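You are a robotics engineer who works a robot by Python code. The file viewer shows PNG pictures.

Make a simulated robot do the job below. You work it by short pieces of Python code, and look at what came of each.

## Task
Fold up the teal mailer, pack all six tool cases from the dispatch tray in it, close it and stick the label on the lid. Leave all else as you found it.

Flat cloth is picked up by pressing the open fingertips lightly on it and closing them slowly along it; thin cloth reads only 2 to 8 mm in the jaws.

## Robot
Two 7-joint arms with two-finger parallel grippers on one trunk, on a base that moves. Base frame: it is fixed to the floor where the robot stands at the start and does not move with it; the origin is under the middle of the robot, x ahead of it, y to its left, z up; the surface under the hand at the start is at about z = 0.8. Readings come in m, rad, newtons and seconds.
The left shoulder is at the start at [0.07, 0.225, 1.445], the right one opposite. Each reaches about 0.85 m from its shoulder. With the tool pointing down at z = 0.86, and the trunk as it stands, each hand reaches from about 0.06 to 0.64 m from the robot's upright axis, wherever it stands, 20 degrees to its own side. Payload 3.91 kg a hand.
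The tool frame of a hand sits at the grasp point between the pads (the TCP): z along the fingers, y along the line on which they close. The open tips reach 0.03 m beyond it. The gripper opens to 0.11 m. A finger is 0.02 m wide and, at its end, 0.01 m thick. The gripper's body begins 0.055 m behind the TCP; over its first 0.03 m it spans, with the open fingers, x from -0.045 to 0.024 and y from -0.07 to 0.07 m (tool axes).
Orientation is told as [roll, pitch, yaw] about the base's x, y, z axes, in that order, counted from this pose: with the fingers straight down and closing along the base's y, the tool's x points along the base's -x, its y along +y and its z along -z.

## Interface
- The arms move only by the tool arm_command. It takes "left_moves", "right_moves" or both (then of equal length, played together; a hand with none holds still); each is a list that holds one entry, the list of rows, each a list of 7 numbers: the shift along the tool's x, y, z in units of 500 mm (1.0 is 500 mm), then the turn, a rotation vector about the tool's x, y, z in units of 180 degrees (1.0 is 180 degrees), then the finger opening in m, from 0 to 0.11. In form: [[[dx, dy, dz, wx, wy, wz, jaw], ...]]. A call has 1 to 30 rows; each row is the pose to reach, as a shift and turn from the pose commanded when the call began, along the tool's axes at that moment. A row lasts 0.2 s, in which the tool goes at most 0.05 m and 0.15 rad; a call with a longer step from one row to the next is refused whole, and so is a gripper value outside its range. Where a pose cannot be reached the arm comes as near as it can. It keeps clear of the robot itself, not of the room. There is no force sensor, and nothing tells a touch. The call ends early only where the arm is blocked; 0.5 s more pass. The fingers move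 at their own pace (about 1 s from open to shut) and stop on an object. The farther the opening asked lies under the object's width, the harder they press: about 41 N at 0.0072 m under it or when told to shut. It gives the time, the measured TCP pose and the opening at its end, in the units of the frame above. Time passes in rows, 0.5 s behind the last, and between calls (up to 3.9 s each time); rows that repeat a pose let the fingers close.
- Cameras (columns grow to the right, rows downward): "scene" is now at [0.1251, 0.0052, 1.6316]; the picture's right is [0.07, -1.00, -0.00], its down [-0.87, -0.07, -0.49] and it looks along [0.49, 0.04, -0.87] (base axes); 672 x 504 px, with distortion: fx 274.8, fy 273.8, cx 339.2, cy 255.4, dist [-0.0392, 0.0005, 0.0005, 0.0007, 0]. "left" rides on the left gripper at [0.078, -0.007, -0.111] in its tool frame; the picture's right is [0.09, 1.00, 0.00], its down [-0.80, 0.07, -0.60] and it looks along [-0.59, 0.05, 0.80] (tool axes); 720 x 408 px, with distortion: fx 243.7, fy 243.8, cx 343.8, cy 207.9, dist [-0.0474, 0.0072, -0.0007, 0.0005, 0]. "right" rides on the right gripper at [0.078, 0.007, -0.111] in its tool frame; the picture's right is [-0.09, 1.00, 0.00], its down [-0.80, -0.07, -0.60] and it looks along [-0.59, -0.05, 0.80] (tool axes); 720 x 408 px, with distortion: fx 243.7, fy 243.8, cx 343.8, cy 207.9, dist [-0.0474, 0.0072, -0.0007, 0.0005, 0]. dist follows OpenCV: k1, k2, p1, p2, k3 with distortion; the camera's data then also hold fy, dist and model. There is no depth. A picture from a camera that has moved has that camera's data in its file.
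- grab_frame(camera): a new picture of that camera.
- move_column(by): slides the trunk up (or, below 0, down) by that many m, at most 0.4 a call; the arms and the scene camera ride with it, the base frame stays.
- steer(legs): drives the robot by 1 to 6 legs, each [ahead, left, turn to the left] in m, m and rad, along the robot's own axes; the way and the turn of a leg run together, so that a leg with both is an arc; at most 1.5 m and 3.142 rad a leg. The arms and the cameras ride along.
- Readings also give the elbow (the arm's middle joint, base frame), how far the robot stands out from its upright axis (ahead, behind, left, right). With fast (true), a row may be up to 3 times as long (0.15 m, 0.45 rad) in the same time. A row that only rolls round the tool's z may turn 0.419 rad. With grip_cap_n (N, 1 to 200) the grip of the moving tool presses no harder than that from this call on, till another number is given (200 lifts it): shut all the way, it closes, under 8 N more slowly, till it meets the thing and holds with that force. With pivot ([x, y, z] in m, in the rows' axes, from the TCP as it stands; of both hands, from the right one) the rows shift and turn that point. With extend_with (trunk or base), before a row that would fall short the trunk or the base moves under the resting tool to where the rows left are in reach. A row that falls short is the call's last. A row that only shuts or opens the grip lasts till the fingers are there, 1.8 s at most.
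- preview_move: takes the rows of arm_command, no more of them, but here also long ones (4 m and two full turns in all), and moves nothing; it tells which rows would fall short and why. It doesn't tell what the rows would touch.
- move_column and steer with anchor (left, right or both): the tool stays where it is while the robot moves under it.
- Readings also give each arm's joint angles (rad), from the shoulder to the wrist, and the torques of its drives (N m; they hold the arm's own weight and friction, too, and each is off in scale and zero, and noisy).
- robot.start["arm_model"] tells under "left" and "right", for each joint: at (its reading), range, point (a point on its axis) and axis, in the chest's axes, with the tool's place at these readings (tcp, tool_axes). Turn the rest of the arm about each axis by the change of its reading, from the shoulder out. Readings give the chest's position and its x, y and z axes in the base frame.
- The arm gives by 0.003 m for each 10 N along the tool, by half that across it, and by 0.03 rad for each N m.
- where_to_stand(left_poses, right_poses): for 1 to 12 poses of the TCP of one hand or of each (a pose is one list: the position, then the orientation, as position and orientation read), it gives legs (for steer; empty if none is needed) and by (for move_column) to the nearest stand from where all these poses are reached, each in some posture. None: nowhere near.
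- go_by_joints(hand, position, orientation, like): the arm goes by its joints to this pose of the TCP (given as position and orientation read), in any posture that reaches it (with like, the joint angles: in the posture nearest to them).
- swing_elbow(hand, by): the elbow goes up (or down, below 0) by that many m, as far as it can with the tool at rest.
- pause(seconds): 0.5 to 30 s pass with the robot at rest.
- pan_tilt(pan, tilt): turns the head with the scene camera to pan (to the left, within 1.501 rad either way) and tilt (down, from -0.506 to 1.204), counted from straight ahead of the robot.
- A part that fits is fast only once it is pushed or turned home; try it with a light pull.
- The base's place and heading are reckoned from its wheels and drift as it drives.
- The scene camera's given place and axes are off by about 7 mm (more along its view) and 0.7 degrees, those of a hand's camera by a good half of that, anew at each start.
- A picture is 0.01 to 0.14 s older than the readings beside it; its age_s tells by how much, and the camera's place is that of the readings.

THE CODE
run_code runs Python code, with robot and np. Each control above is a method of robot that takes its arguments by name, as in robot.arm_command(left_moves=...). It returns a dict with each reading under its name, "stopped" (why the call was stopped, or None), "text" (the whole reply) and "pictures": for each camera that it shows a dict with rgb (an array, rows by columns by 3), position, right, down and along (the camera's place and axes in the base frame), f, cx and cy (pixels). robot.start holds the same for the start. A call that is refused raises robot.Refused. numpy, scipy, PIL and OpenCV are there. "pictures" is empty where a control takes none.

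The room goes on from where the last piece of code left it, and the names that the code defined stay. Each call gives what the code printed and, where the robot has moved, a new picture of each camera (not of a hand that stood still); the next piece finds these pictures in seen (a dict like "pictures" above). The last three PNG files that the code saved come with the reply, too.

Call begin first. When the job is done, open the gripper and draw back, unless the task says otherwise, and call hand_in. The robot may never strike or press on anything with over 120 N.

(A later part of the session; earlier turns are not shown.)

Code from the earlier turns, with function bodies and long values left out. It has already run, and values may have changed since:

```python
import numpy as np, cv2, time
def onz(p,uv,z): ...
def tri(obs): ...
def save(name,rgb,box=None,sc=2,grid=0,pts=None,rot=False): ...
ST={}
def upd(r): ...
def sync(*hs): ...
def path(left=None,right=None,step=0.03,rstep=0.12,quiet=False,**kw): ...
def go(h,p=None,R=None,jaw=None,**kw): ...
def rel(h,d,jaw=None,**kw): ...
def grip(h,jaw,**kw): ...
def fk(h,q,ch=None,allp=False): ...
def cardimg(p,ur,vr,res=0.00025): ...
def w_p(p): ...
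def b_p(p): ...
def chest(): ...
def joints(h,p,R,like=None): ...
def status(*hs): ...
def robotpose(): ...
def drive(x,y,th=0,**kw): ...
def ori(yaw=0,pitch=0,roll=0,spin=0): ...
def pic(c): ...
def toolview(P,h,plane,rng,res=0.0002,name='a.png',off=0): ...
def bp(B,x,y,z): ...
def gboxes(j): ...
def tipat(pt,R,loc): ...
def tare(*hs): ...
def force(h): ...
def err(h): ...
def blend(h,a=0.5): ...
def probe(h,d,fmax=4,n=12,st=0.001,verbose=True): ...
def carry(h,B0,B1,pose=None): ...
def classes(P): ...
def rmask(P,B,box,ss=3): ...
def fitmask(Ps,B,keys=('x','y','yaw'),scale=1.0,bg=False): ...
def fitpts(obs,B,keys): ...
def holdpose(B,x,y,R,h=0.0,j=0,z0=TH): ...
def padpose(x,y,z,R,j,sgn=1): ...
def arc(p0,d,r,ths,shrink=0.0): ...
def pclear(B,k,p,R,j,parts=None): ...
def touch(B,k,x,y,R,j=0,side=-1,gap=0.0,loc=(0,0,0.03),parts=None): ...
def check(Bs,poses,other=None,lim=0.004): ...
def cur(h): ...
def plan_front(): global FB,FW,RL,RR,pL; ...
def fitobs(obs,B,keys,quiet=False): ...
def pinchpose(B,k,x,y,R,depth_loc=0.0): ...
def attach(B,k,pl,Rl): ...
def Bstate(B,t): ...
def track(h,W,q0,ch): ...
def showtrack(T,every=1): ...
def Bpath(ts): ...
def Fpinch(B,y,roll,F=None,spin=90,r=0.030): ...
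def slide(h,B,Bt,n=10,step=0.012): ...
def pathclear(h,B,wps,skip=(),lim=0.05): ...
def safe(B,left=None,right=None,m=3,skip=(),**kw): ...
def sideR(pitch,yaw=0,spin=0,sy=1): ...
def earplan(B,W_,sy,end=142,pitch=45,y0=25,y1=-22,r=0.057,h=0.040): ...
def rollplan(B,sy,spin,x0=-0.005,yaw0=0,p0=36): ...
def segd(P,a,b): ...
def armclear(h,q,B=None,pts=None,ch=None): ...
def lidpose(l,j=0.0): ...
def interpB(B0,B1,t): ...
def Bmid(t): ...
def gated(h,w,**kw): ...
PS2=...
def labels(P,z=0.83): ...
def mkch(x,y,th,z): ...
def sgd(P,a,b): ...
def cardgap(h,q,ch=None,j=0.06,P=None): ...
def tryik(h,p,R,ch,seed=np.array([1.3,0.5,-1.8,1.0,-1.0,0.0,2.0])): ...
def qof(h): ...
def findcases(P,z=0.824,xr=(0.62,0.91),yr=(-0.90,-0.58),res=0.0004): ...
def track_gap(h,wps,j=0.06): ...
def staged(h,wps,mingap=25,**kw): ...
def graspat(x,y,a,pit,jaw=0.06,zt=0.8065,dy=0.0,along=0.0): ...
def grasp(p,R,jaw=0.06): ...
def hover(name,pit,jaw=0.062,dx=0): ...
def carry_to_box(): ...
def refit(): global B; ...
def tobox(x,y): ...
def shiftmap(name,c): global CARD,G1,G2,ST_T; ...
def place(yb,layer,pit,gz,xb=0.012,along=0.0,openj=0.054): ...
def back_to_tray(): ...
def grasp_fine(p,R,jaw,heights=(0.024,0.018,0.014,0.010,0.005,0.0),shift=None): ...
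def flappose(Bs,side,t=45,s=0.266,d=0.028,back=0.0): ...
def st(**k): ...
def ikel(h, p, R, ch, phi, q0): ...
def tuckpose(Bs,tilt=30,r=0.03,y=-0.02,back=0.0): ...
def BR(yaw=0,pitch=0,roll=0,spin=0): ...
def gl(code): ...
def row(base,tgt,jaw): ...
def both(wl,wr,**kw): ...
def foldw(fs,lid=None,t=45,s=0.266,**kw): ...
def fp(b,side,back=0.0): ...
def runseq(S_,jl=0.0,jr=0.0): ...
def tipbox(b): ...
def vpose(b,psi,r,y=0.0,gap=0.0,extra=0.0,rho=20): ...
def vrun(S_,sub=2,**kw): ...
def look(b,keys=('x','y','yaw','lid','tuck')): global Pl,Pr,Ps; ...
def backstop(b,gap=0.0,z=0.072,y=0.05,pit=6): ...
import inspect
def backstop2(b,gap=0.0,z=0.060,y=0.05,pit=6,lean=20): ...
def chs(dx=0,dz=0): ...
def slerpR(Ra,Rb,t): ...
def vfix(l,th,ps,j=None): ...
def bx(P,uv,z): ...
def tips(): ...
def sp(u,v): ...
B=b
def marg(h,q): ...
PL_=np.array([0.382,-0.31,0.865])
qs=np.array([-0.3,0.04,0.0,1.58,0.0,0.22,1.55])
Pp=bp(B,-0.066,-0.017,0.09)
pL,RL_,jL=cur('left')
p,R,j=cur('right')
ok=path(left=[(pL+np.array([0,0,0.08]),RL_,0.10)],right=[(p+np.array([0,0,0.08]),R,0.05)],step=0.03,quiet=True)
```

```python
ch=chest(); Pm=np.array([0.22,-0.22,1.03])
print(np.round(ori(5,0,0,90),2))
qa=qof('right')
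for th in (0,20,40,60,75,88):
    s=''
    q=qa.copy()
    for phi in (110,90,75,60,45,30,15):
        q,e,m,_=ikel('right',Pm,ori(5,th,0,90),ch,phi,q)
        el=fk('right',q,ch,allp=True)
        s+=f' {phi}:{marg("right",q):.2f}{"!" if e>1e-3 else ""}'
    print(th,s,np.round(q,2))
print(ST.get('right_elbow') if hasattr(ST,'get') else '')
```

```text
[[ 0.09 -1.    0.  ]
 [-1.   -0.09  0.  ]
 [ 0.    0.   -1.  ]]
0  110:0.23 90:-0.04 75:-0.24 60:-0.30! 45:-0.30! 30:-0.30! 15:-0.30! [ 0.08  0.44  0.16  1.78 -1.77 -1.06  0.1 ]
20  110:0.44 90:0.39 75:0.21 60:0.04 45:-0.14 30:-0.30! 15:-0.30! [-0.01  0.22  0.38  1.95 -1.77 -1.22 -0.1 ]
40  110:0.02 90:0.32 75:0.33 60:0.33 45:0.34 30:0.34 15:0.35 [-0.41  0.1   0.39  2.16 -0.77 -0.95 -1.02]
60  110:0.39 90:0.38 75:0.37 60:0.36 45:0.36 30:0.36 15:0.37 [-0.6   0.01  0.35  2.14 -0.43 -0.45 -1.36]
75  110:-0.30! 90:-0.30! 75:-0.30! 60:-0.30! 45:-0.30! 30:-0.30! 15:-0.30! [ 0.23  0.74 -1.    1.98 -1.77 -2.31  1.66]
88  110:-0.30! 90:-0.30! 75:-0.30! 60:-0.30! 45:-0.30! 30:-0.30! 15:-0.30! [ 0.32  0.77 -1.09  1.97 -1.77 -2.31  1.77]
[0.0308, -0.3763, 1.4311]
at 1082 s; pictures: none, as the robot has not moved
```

```python
ok=gated('right',[(Pm,ori(5,22,0,90),0.05)],step=0.03); status(); print(ST['right_elbow'])
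if ok:
    r=robot.swing_elbow(hand='right',by=-0.10); upd(r); print(r['stopped'],ST['right_elbow']); status()
    ok=gated('right',[(Pm,ori(5,45,0,90),0.05)],step=0.03); status()
if ok:
    r=robot.swing_elbow(hand='right',by=-0.15); upd(r); print(r['stopped'],ST['right_elbow']); status()
```

```text
l p [0.2148 0.3097 1.0708] z [ 0.23 -0.11 -0.97] x [-0.88  0.4  -0.26] jaw 0.1002 err [ 0.7 -0.4 -1.2] [0.1 0.1 0. ] q [ 0.91  1.05 -1.05  1.99 -1.36 -0.4   1.85]
r p [ 0.2182 -0.223   1.027 ] z [ 0.37  0.03 -0.93] x [ 0.08 -1.   -0.  ] jaw 0.0504 err [-1.8 -3.  -3. ] [ 0.1 -0.1 -0.2] q [ 1.62  1.33 -2.13  2.1  -0.78 -0.47  0.56]
[-0.0842, -0.4333, 1.4005]
None [-0.1386, -0.4233, 1.3001]
l p [0.2147 0.3096 1.0708] z [ 0.23 -0.11 -0.97] x [-0.88  0.4  -0.26] jaw 0.1002 err [ 0.6 -0.4 -1.2] [0.1 0.1 0. ] q [ 0.91  1.05 -1.05  1.99 -1.37 -0.4   1.85]
r p [ 0.2184 -0.2234  1.0272] z [ 0.37  0.04 -0.93] x [ 0.09 -1.   -0.  ] jaw 0.0504 err [-1.6 -3.4 -2.8] [0.  0.1 0.3] q [ 0.17  1.23 -0.49  2.07 -1.07 -0.61  0.35]
l p [0.2146 0.3095 1.0709] z [ 0.23 -0.11 -0.97] x [-0.88  0.4  -0.26] jaw 0.1002 err [ 0.5 -0.6 -1.1] [0.1 0.1 0. ] q [ 0.91  1.05 -1.05  1.98 -1.37 -0.4   1.85]
r p [ 0.2193 -0.2237  1.0284] z [ 0.7   0.06 -0.71] x [ 0.09 -1.    0.  ] jaw 0.0504 err [-0.7 -3.7 -1.6] [-0.3  0.2  0.2] q [-0.21  1.47 -0.61  2.2   0.04 -0.66 -0.13]
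None [-0.2812, -0.3402, 1.2155]
l p [0.2148 0.3094 1.073 ] z [ 0.23 -0.11 -0.97] x [-0.88  0.4  -0.26] jaw 0.1002 err [ 0.7 -0.7  1. ] [0. 0. 0.] q [ 0.91  1.05 -1.05  1.98 -1.36 -0.4   1.85]
r p [ 0.2201 -0.2215  1.0287] z [ 0.7   0.06 -0.71] x [ 0.09 -1.    0.  ] jaw 0.0504 err [ 0.1 -1.5 -1.3] [-0.3  0.2  0.3] q [-0.62  0.72  0.13  2.19 -0.35 -0.7  -0.67]
at 1091 s; pictures: scene, right
```

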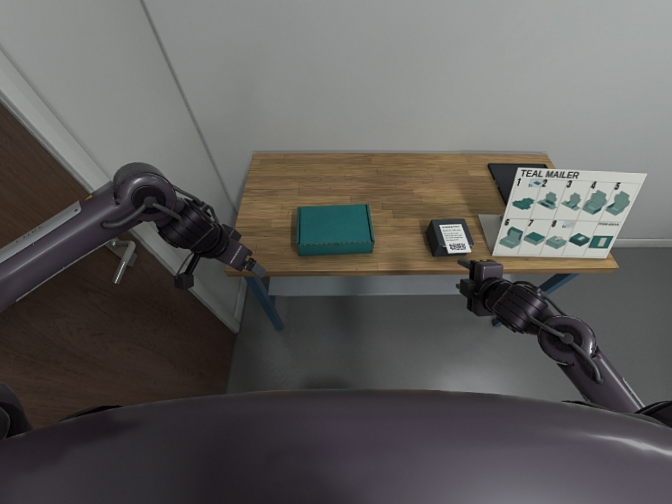

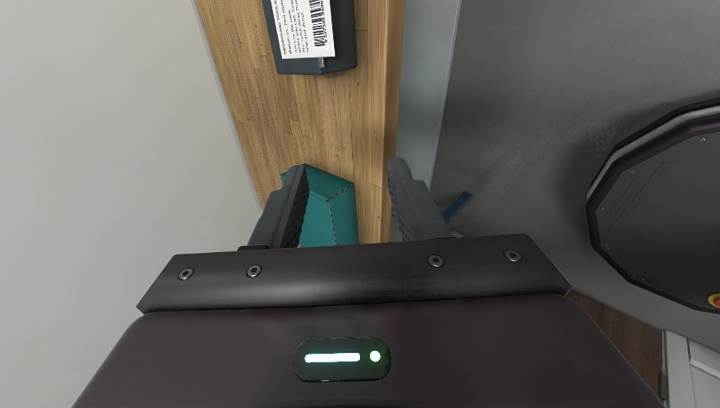

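```python
ok=gated('right',[(np.array([0.20,-0.30,1.04]),ori(5,70,0,90),0.05)],step=0.03); status()
if ok:
    r=robot.move_column(by=-0.10); upd(r); sync('left','right'); print(r['stopped'],chest()[0])
    ok=gated('right',[(np.array([0.17,-0.31,0.93]),ori(5,85,0,90),0.05)],step=0.03); status(); print(ST['right_elbow'],ST['left_elbow'])
if ok:
    x,y,th=robotpose()
    drive(x+0.09*np.cos(th),y+0.09*np.sin(th),th); status()
Ps=pic('scene');Pr=pic('right')
save('a.png',Ps,(380,200,560,340),6)
```

```text
l p [0.2161 0.3091 1.0715] z [ 0.23 -0.11 -0.97] x [-0.88  0.4  -0.26] jaw 0.1002 err [ 2.  -1.  -0.5] [ 0.1 -0.   0. ] q [ 0.91  1.05 -1.05  1.98 -1.36 -0.4   1.84]
r p [ 0.2004 -0.3032  1.0388] z [ 0.94  0.08 -0.34] x [ 0.09 -1.   -0.  ] jaw 0.0504 err [ 0.4 -3.2 -1.2] [ 0.1 -0.1  0.1] q [-0.9   0.6   0.28  2.05  0.02 -0.01 -0.93]
None [-0.2214  0.0613  1.3068]
l p [0.2154 0.3085 0.9703] z [ 0.23 -0.11 -0.97] x [-0.88  0.4  -0.26] jaw 0.1002 err [ 0.1 -0.7 -3. ] [-0.1  0.2 -0. ] q [ 0.92  1.05 -1.06  1.98 -1.36 -0.39  1.85]
r p [ 0.1695 -0.3112  0.9299] z [ 0.99  0.09 -0.09] x [ 0.09 -1.   -0.  ] jaw 0.0504 err [-0.5 -1.2 -0.1] [0.1 0.  0.1] q [-0.91  0.48  0.23  1.92  0.15  0.39 -1.02]
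[-0.3631, -0.2734, 1.1299] [0.0161, 0.5463, 1.2149]
None [-0.1365  0.062   0.056 ] [0.495, 0.265, 0.553, 0.499]
l p [0.3014 0.3141 0.9715] z [ 0.23 -0.11 -0.97] x [-0.88  0.4  -0.26] jaw 0.1002 err [0. 0. 0.] [0. 0. 0.] q [ 0.92  1.05 -1.06  1.98 -1.36 -0.39  1.85]
r p [ 0.2562 -0.3061  0.9309] z [ 0.99  0.09 -0.09] x [ 0.09 -1.   -0.  ] jaw 0.0504 err [0. 0. 0.] [0. 0. 0.] q [-0.91  0.48  0.23  1.92  0.15  0.39 -1.02]
at 1098 s; pictures: scene, right, left, a.png
```

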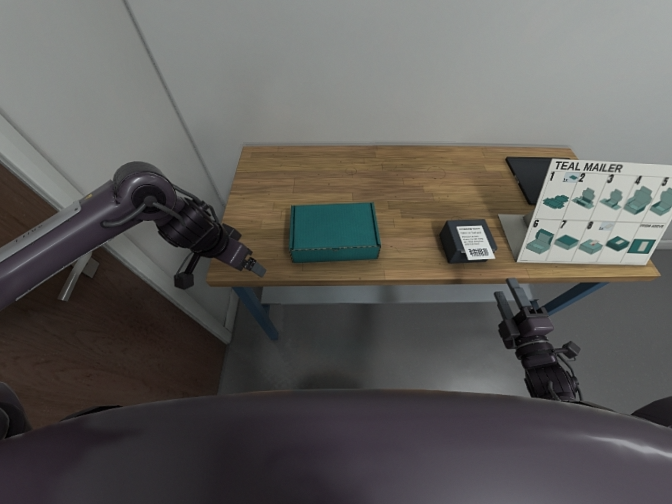

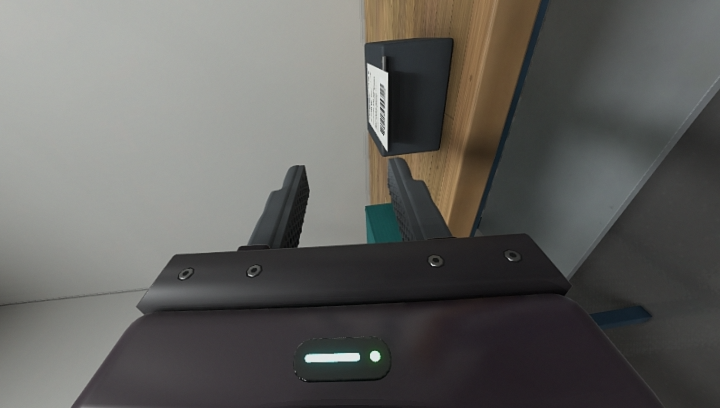

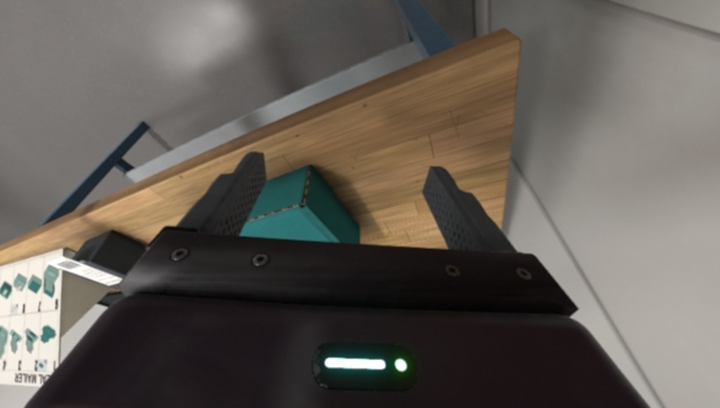

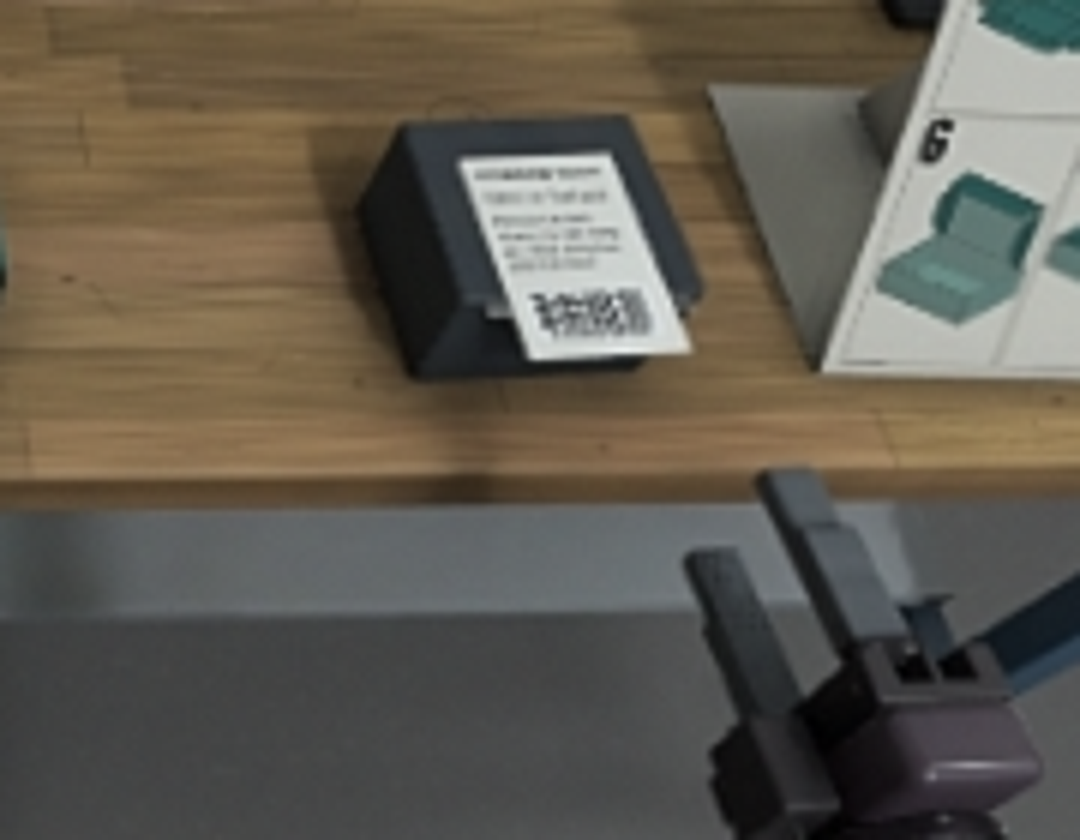

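```python
save('a.png',Pr,(340,25,470,170),7,True)
save('b.png',Ps,(435,212,505,270),14,True)
```

```text
at 1098 s; pictures: a.png, b.png
```

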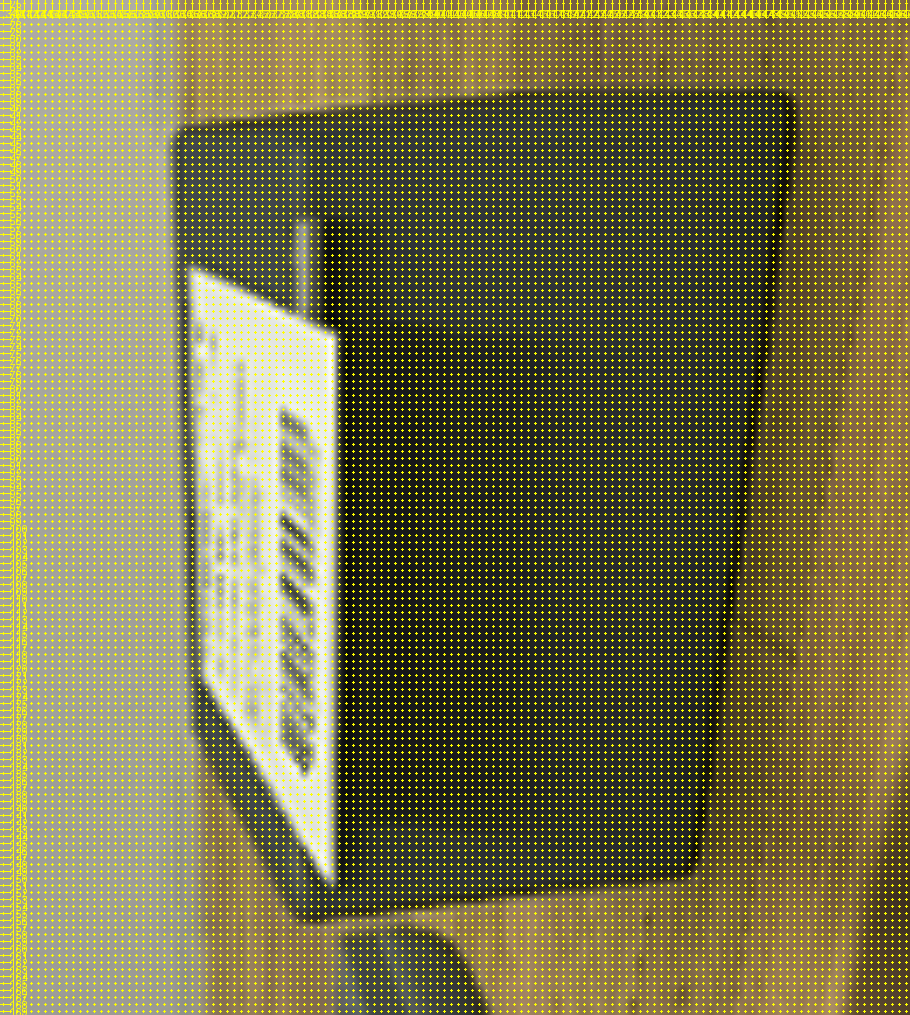

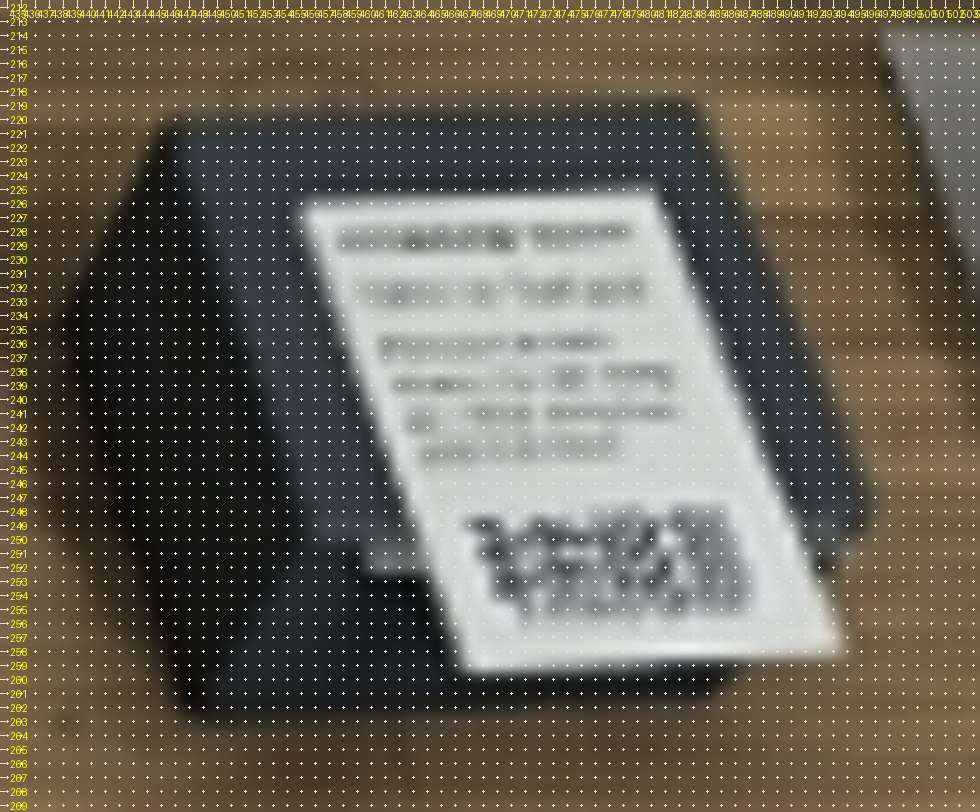

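```python
def rp(u,v): return (340+u/7-0.5,25+v/7-0.5)
def sp(u,v): return (435+u/14-0.5,212+v/14-0.5)
LB={}
for n,a,b_ in [('farR',rp(189,266),sp(655,187)),('nearR',rp(336,334),sp(850,657)),('nearL',rp(335,892),sp(466,674)),('farL',rp(203,680),sp(299,205)),('dispTopFrontL',rp(300,923),sp(310,545)),('dispBotFrontL',rp(697,878),sp(185,725))]:
    t_=tri([(Pr,a),(Ps,b_)]); print(n,t_); LB[n]=np.array(t_[0] if isinstance(t_,tuple) else t_)
zl=np.mean([LB[k][2] for k in ('farR','farL')])
print('barL',onz(Ps,sp(365,575),zl),'barR',onz(Ps,sp(835,560),zl))
for uv in [(380+300/6,200+476/6),(380+700/6,200+473/6)]: print('edge',onz(Ps,uv,0.80))
print(np.linalg.norm(LB['farR']-LB['nearR']),np.linalg.norm(LB['farL']-LB['nearL']),np.linalg.norm(LB['nearL']-LB['nearR']))
```

```text
farR (array([ 0.5103, -0.3244,  0.8776]), [0.002344166807971849, 0.002344166807971578])
nearR (array([ 0.3947, -0.3368,  0.877 ]), [0.0018762566023079197, 0.0018762566023082204])
nearL (array([ 0.3869, -0.2602,  0.8764]), [0.001925554063111118, 0.0019255540631111343])
farL (array([ 0.5014, -0.2481,  0.8773]), [0.0018017117494106708, 0.0018017117494106179])
dispTopFrontL (array([ 0.4176, -0.2367,  0.8742]), [0.0012954810587197095, 0.0012954810587197574])
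dispBotFrontL (array([ 0.4184, -0.2364,  0.8023]), [0.0015147713075146648, 0.001514771307514787])
barL [ 0.41   -0.2459  0.8775] barR [ 0.4186 -0.3414  0.8775]
edge [ 0.364  -0.1778  0.8   ]
edge [ 0.3751 -0.3754  0.8   ]
0.11626896329969573 0.1151208753018584 0.07698168627064014
at 1098 s; pictures: none, as the robot has not moved
```

```python
NE=(LB['nearL']+LB['nearR'])/2; NE[2]=0.8762
yawL=6.1; Rg=ori(yawL,89,0,90); ax=Rg[:,2]
def gp(depth,dz=0,dy=0): return NE+ax*(depth-0.03)+np.array([0,0,dz])-Rg[:,0]*dy
w=[(gp(-0.04),Rg,0.024),(gp(-0.012),Rg,0.024)]
showtrack(track('right',w,qof('right'),chest()))
ok=gated('right',w,step=0.015); status()
Ps=pic('scene');Pr=pic('right')
save('a.png',Pr,(290,20,420,240),4.5,20)
save('b.png',Ps,(425,205,535,315),8)
```

```text
[-0.55  0.46  0.09  1.56  0.12  0.5  -1.07] 0.0 0.6 [-0.17 -0.3   1.07]
   [-0.46  0.46  0.06  1.51  0.1   0.47 -1.08] 0.0 0.69 [-0.15 -0.3   1.06]
l p [0.3013 0.3142 0.9714] z [ 0.23 -0.11 -0.97] x [-0.88  0.4  -0.26] jaw 0.1002 err [-0.1  0.1 -0.1] [ 0.1 -0.2  0.1] q [ 0.91  1.05 -1.06  1.98 -1.36 -0.39  1.85]
r p [ 0.3492 -0.3017  0.875 ] z [ 0.99  0.11 -0.02] x [ 0.11 -0.99  0.  ] jaw 0.0244 err [ 0.1  1.2 -1.9] [-0.   0.1  0.1] q [-0.47  0.47  0.05  1.52  0.12  0.48 -1.07]
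at 1100 s; pictures: scene, right, a.png, b.png
```

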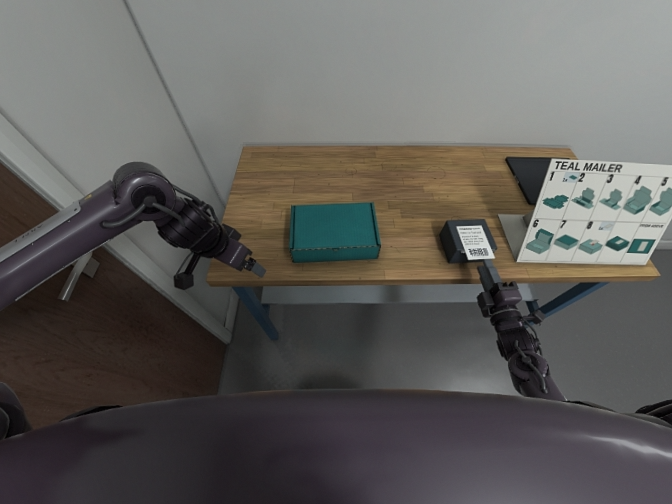

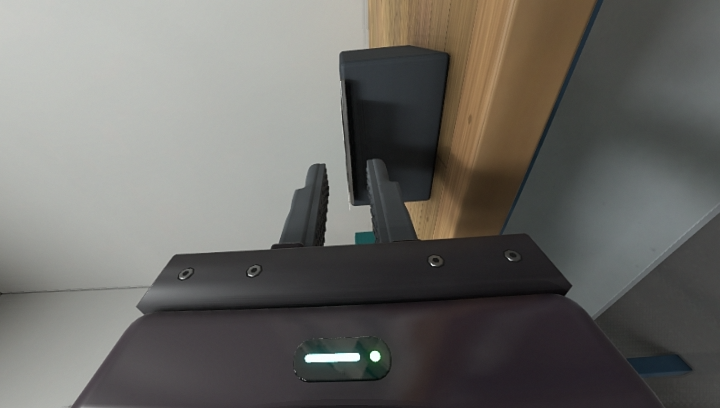

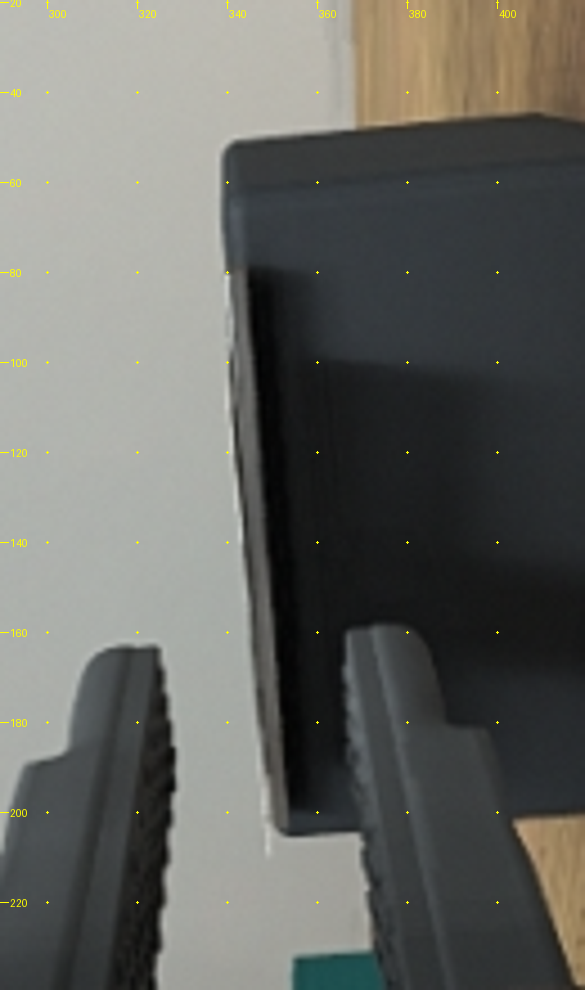

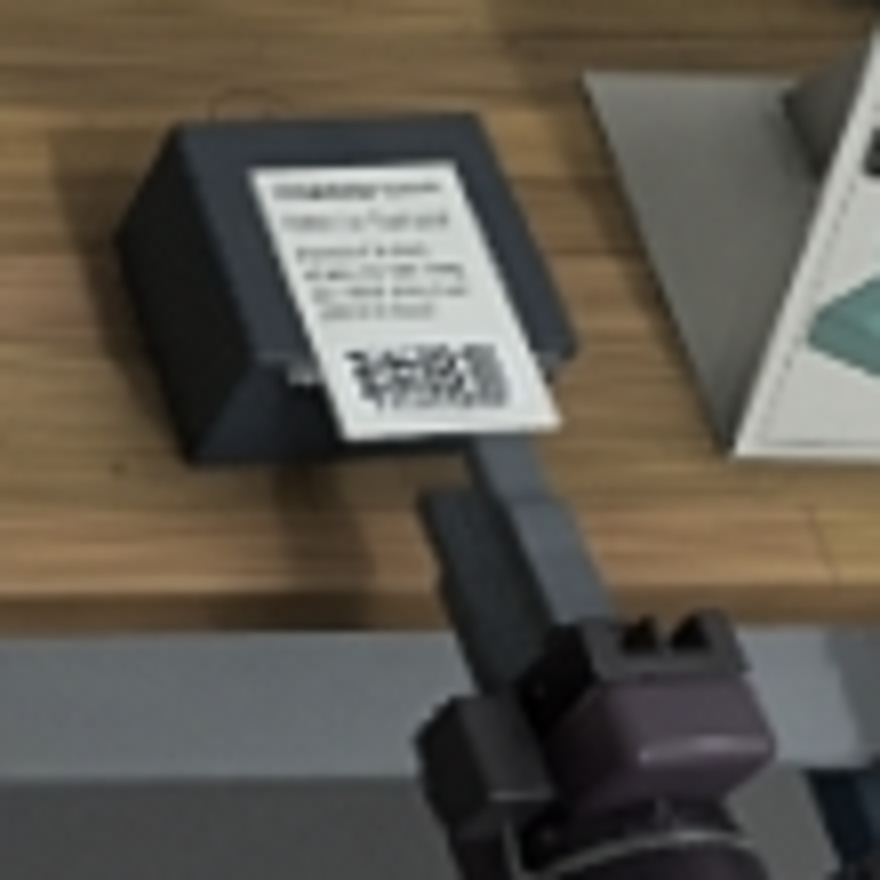

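```python
ok=gated('right',[(gp(0.016),Rg,0.024)],step=0.006); status()
Ps=pic('scene');Pr=pic('right')
save('a.png',Pr,(290,20,420,240),4.5,20)
save('b.png',Ps,(425,205,535,315),8)
```

```text
l p [0.3016 0.3142 0.9713] z [ 0.23 -0.11 -0.97] x [-0.88  0.4  -0.26] jaw 0.1002 err [ 0.2  0.1 -0.2] [0.  0.  0.1] q [ 0.91  1.05 -1.06  1.98 -1.36 -0.39  1.85]
r p [ 0.3768 -0.2996  0.8742] z [ 0.99  0.11 -0.02] x [ 0.11 -0.99  0.  ] jaw 0.0244 err [-0.1  0.3 -2.2] [-0.   0.1  0.1] q [-0.39  0.48  0.02  1.47  0.11  0.45 -1.07]
at 1102 s; pictures: scene, right, a.png, b.png
```

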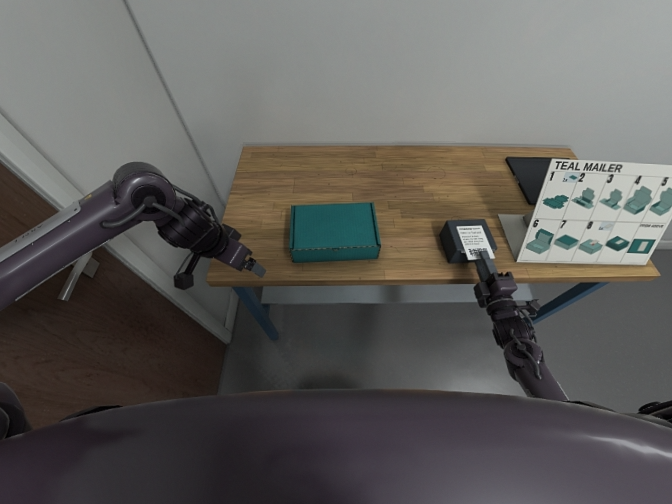

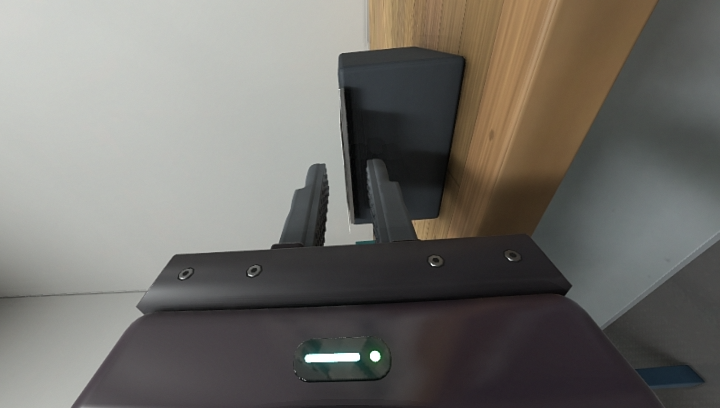

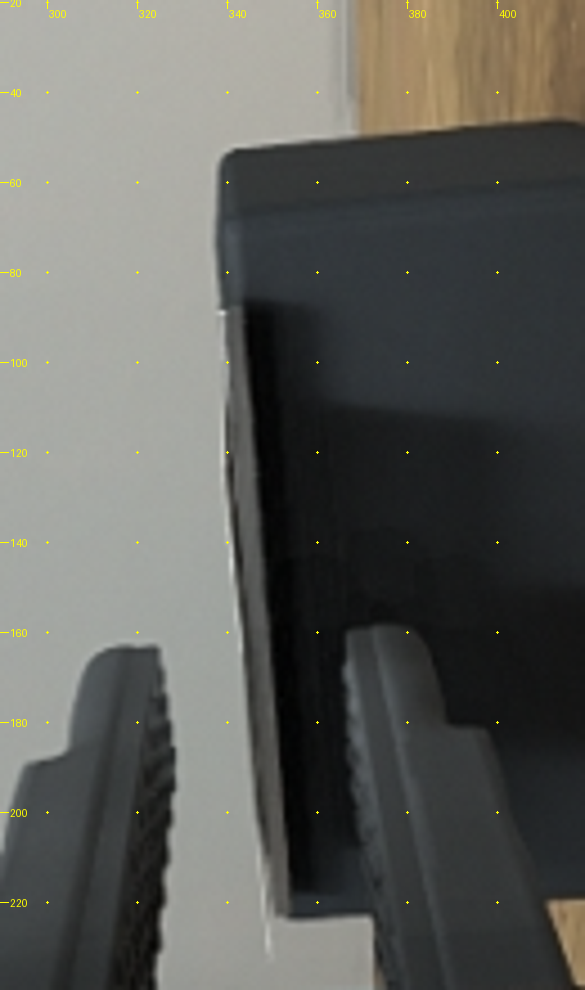

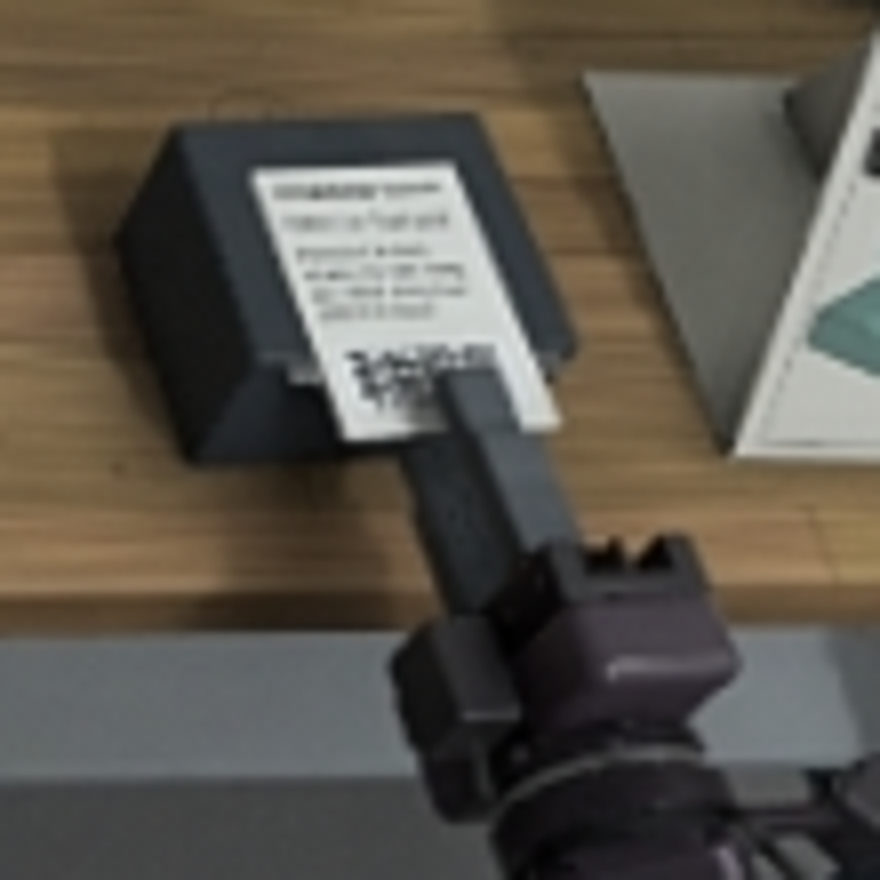

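```python
ok=gated('right',[(gp(0.016,0.0015),Rg,0.024)],step=0.006)
grip('right',0.0,grip_cap_n=35); status()
Ps0=pic('scene');Pr0=pic('right'); tare('right')
save('c.png',Pr0,(290,20,420,240),4.5,20)
ok=gated('right',[(gp(0.016,0.012),Rg,0.0)],step=0.003); status(); print(force('right'))
Ps=pic('scene');Pr=pic('right')
save('a.png',Pr,(290,20,420,240),4.5,20)
save('b.png',Ps,(425,205,535,315),8)
```

```text
r p [ 0.3771 -0.2985  0.8767] z [ 0.99  0.11 -0.02] x [ 0.11 -0.99 -0.  ] jaw 0.0007 err [ 0.2  1.5 -1.2] [0.  0.1 0.2] q [-0.39  0.48  0.02  1.48  0.11  0.44 -1.07]
l p [0.3015 0.3142 0.9713] z [ 0.23 -0.11 -0.97] x [-0.88  0.4  -0.26] jaw 0.1002 err [ 0.1  0.1 -0.2] [0.  0.  0.1] q [ 0.91  1.05 -1.06  1.98 -1.36 -0.39  1.85]
r p [ 0.3771 -0.2985  0.8767] z [ 0.99  0.11 -0.02] x [ 0.11 -0.99 -0.  ] jaw 0.0007 err [ 0.2  1.5 -1.2] [0.  0.1 0.2] q [-0.39  0.48  0.02  1.48  0.11  0.44 -1.07]
l p [0.3014 0.3142 0.9714] z [ 0.23 -0.11 -0.97] x [-0.88  0.4  -0.26] jaw 0.1002 err [-0.   0.1 -0.1] [0.  0.  0.1] q [ 0.91  1.05 -1.06  1.98 -1.36 -0.39  1.85]
r p [ 0.3763 -0.2996  0.8876] z [ 0.99  0.11 -0.02] x [ 0.11 -0.99 -0.  ] jaw 0.0006 err [-0.6  0.4 -0.8] [0.  0.1 0.2] q [-0.41  0.48  0.04  1.52  0.11  0.42 -1.06]
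[ 1.3584  0.2409 -0.3818]
at 1109 s; pictures: scene, right, c.png, a.png, b.png
```

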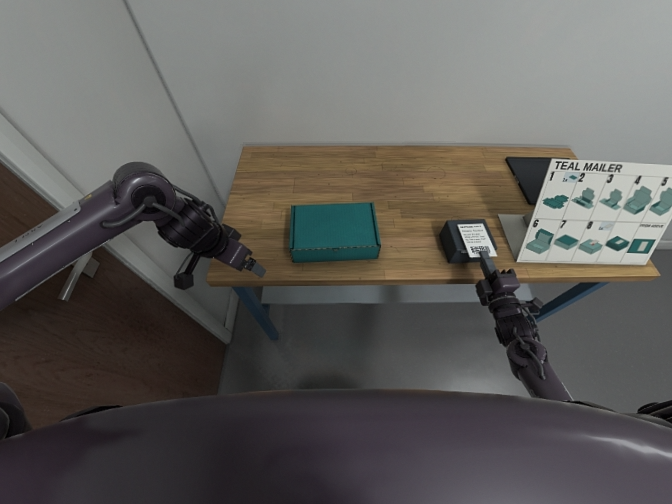

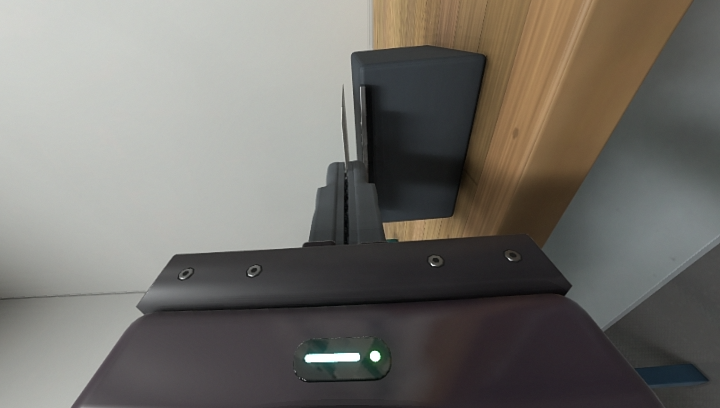

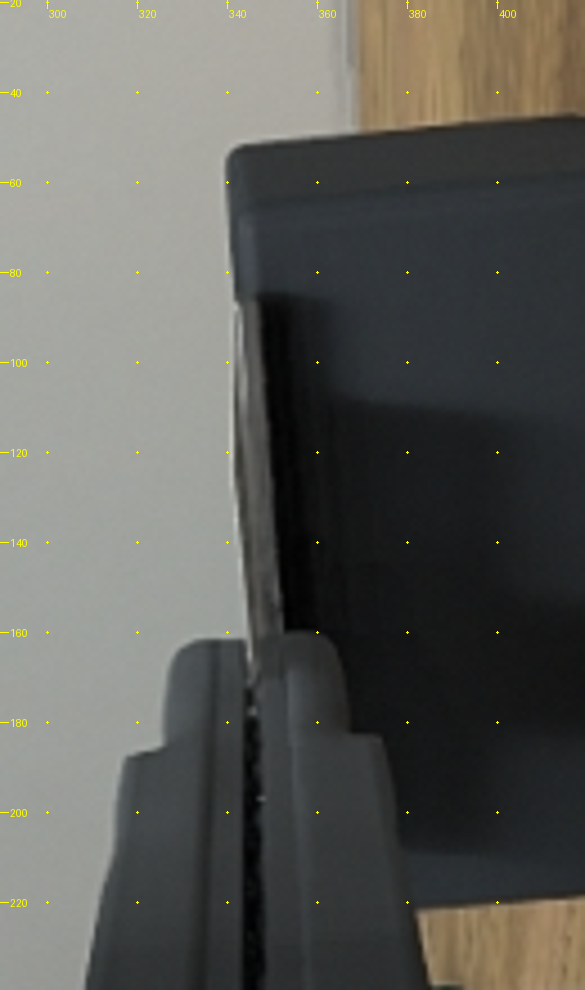

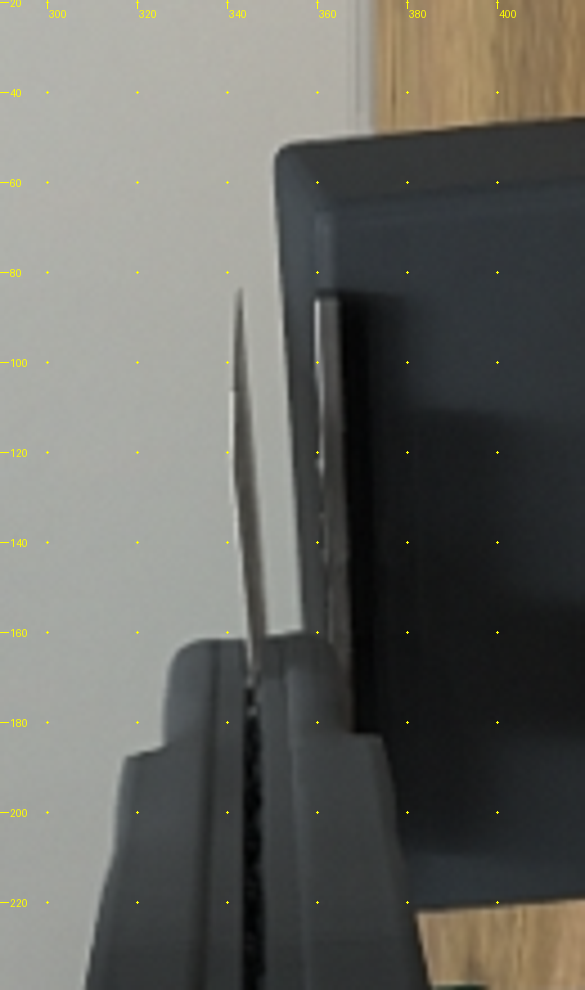

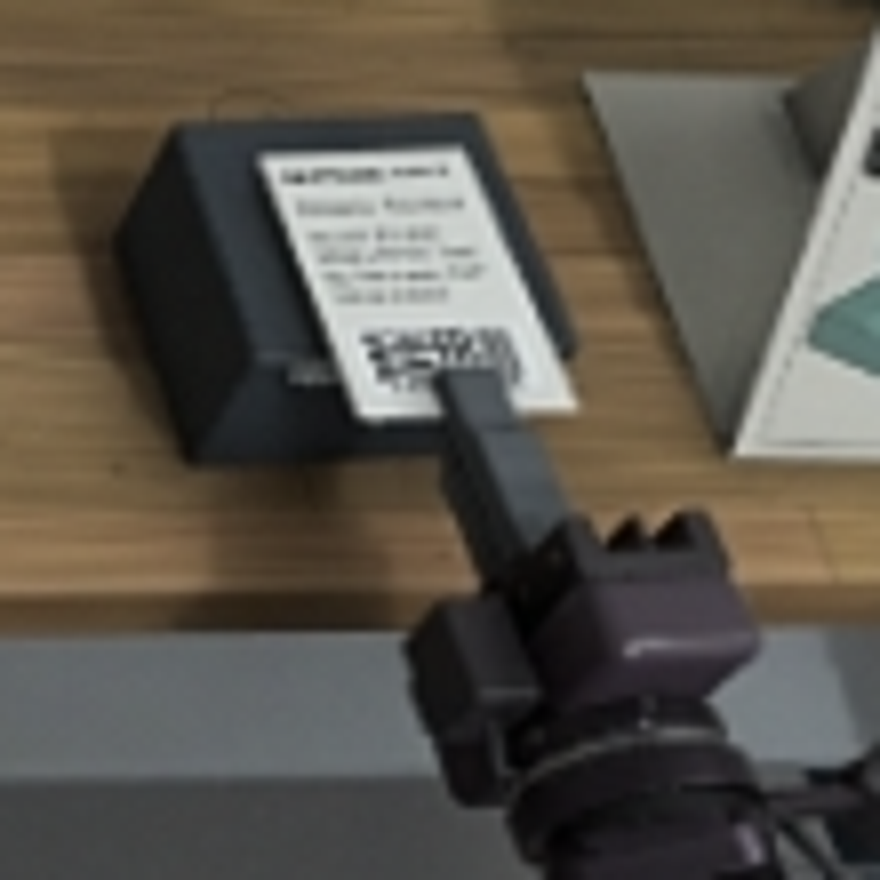

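```python
ok=gated('right',[(gp(0.0,0.07),Rg,0.0)],step=0.012); status()
import os,glob
print(sorted(glob.glob('*.png')))
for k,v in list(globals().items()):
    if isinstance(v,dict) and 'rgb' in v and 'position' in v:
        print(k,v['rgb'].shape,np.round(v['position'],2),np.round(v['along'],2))
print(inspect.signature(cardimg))
```

```text
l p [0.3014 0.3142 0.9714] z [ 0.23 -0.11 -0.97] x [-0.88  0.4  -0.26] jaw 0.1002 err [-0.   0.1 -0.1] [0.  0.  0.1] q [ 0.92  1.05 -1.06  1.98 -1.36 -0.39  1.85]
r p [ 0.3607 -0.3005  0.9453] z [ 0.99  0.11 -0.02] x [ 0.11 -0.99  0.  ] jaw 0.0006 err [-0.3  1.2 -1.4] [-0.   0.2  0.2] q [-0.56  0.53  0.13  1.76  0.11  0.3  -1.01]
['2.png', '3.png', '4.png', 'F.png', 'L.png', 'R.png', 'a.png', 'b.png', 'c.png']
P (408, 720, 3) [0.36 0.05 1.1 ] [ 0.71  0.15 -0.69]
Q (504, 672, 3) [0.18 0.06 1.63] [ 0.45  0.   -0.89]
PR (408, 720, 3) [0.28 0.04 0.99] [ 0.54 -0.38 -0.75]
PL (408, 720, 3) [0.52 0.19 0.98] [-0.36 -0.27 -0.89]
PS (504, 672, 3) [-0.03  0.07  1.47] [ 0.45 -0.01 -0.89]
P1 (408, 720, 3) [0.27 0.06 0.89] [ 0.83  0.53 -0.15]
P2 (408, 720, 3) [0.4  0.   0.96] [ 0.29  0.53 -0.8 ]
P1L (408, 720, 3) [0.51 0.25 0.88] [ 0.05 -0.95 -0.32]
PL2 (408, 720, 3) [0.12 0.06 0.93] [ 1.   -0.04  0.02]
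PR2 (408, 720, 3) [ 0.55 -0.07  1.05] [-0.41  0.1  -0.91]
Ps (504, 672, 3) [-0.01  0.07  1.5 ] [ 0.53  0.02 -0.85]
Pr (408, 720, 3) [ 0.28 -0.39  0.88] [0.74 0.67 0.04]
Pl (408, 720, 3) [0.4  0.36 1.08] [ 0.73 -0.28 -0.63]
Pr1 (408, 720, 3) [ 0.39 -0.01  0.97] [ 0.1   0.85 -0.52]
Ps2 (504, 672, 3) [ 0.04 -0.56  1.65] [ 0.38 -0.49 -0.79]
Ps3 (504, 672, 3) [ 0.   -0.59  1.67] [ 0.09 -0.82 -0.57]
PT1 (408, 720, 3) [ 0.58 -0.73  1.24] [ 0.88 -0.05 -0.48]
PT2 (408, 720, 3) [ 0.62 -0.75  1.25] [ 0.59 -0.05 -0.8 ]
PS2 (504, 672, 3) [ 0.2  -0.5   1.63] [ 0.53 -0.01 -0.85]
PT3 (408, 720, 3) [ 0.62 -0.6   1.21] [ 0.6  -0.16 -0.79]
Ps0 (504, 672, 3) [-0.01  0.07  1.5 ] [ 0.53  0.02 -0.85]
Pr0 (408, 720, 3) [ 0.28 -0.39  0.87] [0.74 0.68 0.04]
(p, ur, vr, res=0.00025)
at 1110 s; pictures: scene, right
```

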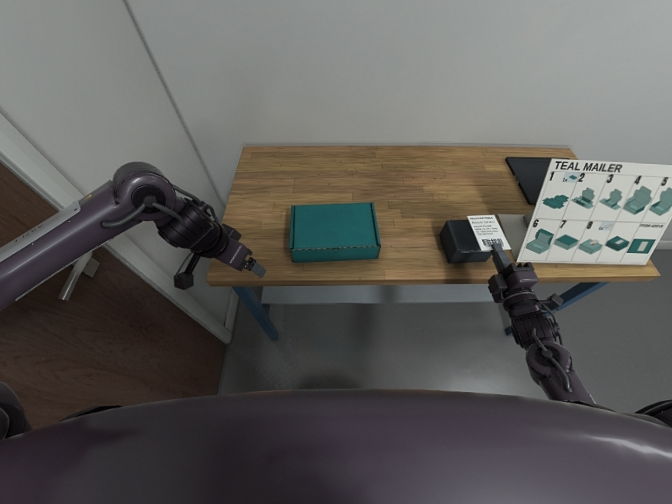

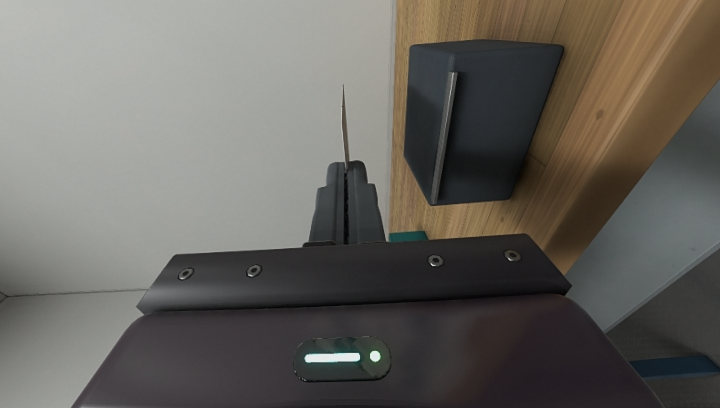

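View /dev/null

```text
Cannot view /dev/null: it is not a regular file (a FIFO, device or socket).
```

```python
from PIL import Image
for n in ['2.png','3.png','4.png']:
    print(n,Image.open(n).size)
Image.open('3.png').save('a.png'); Image.open('4.png').save('b.png')
save('c.png',PS2,(330,150,620,330),4)
for k,v in list(globals().items()):
    if isinstance(v,(list,tuple)) and len(v) and isinstance(v[0],dict) and 'rgb' in v[0]: print(k,len(v))
    if isinstance(v,dict) and len(v) and isinstance(next(iter(v.values())),dict) and 'rgb' in next(iter(v.values())): print('dict',k,list(v.keys()))
```

```text
2.png (1050, 950)
3.png (1050, 950)
4.png (1050, 950)
dict seen ['scene', 'right', 'left']
dict P0 ['scene', 'right', 'left']
dict V ['L', 'R', 'F']
dict CP ['a', 'b', 'c', 'd']
at 1110 s; pictures: a.png, b.png, c.png
```

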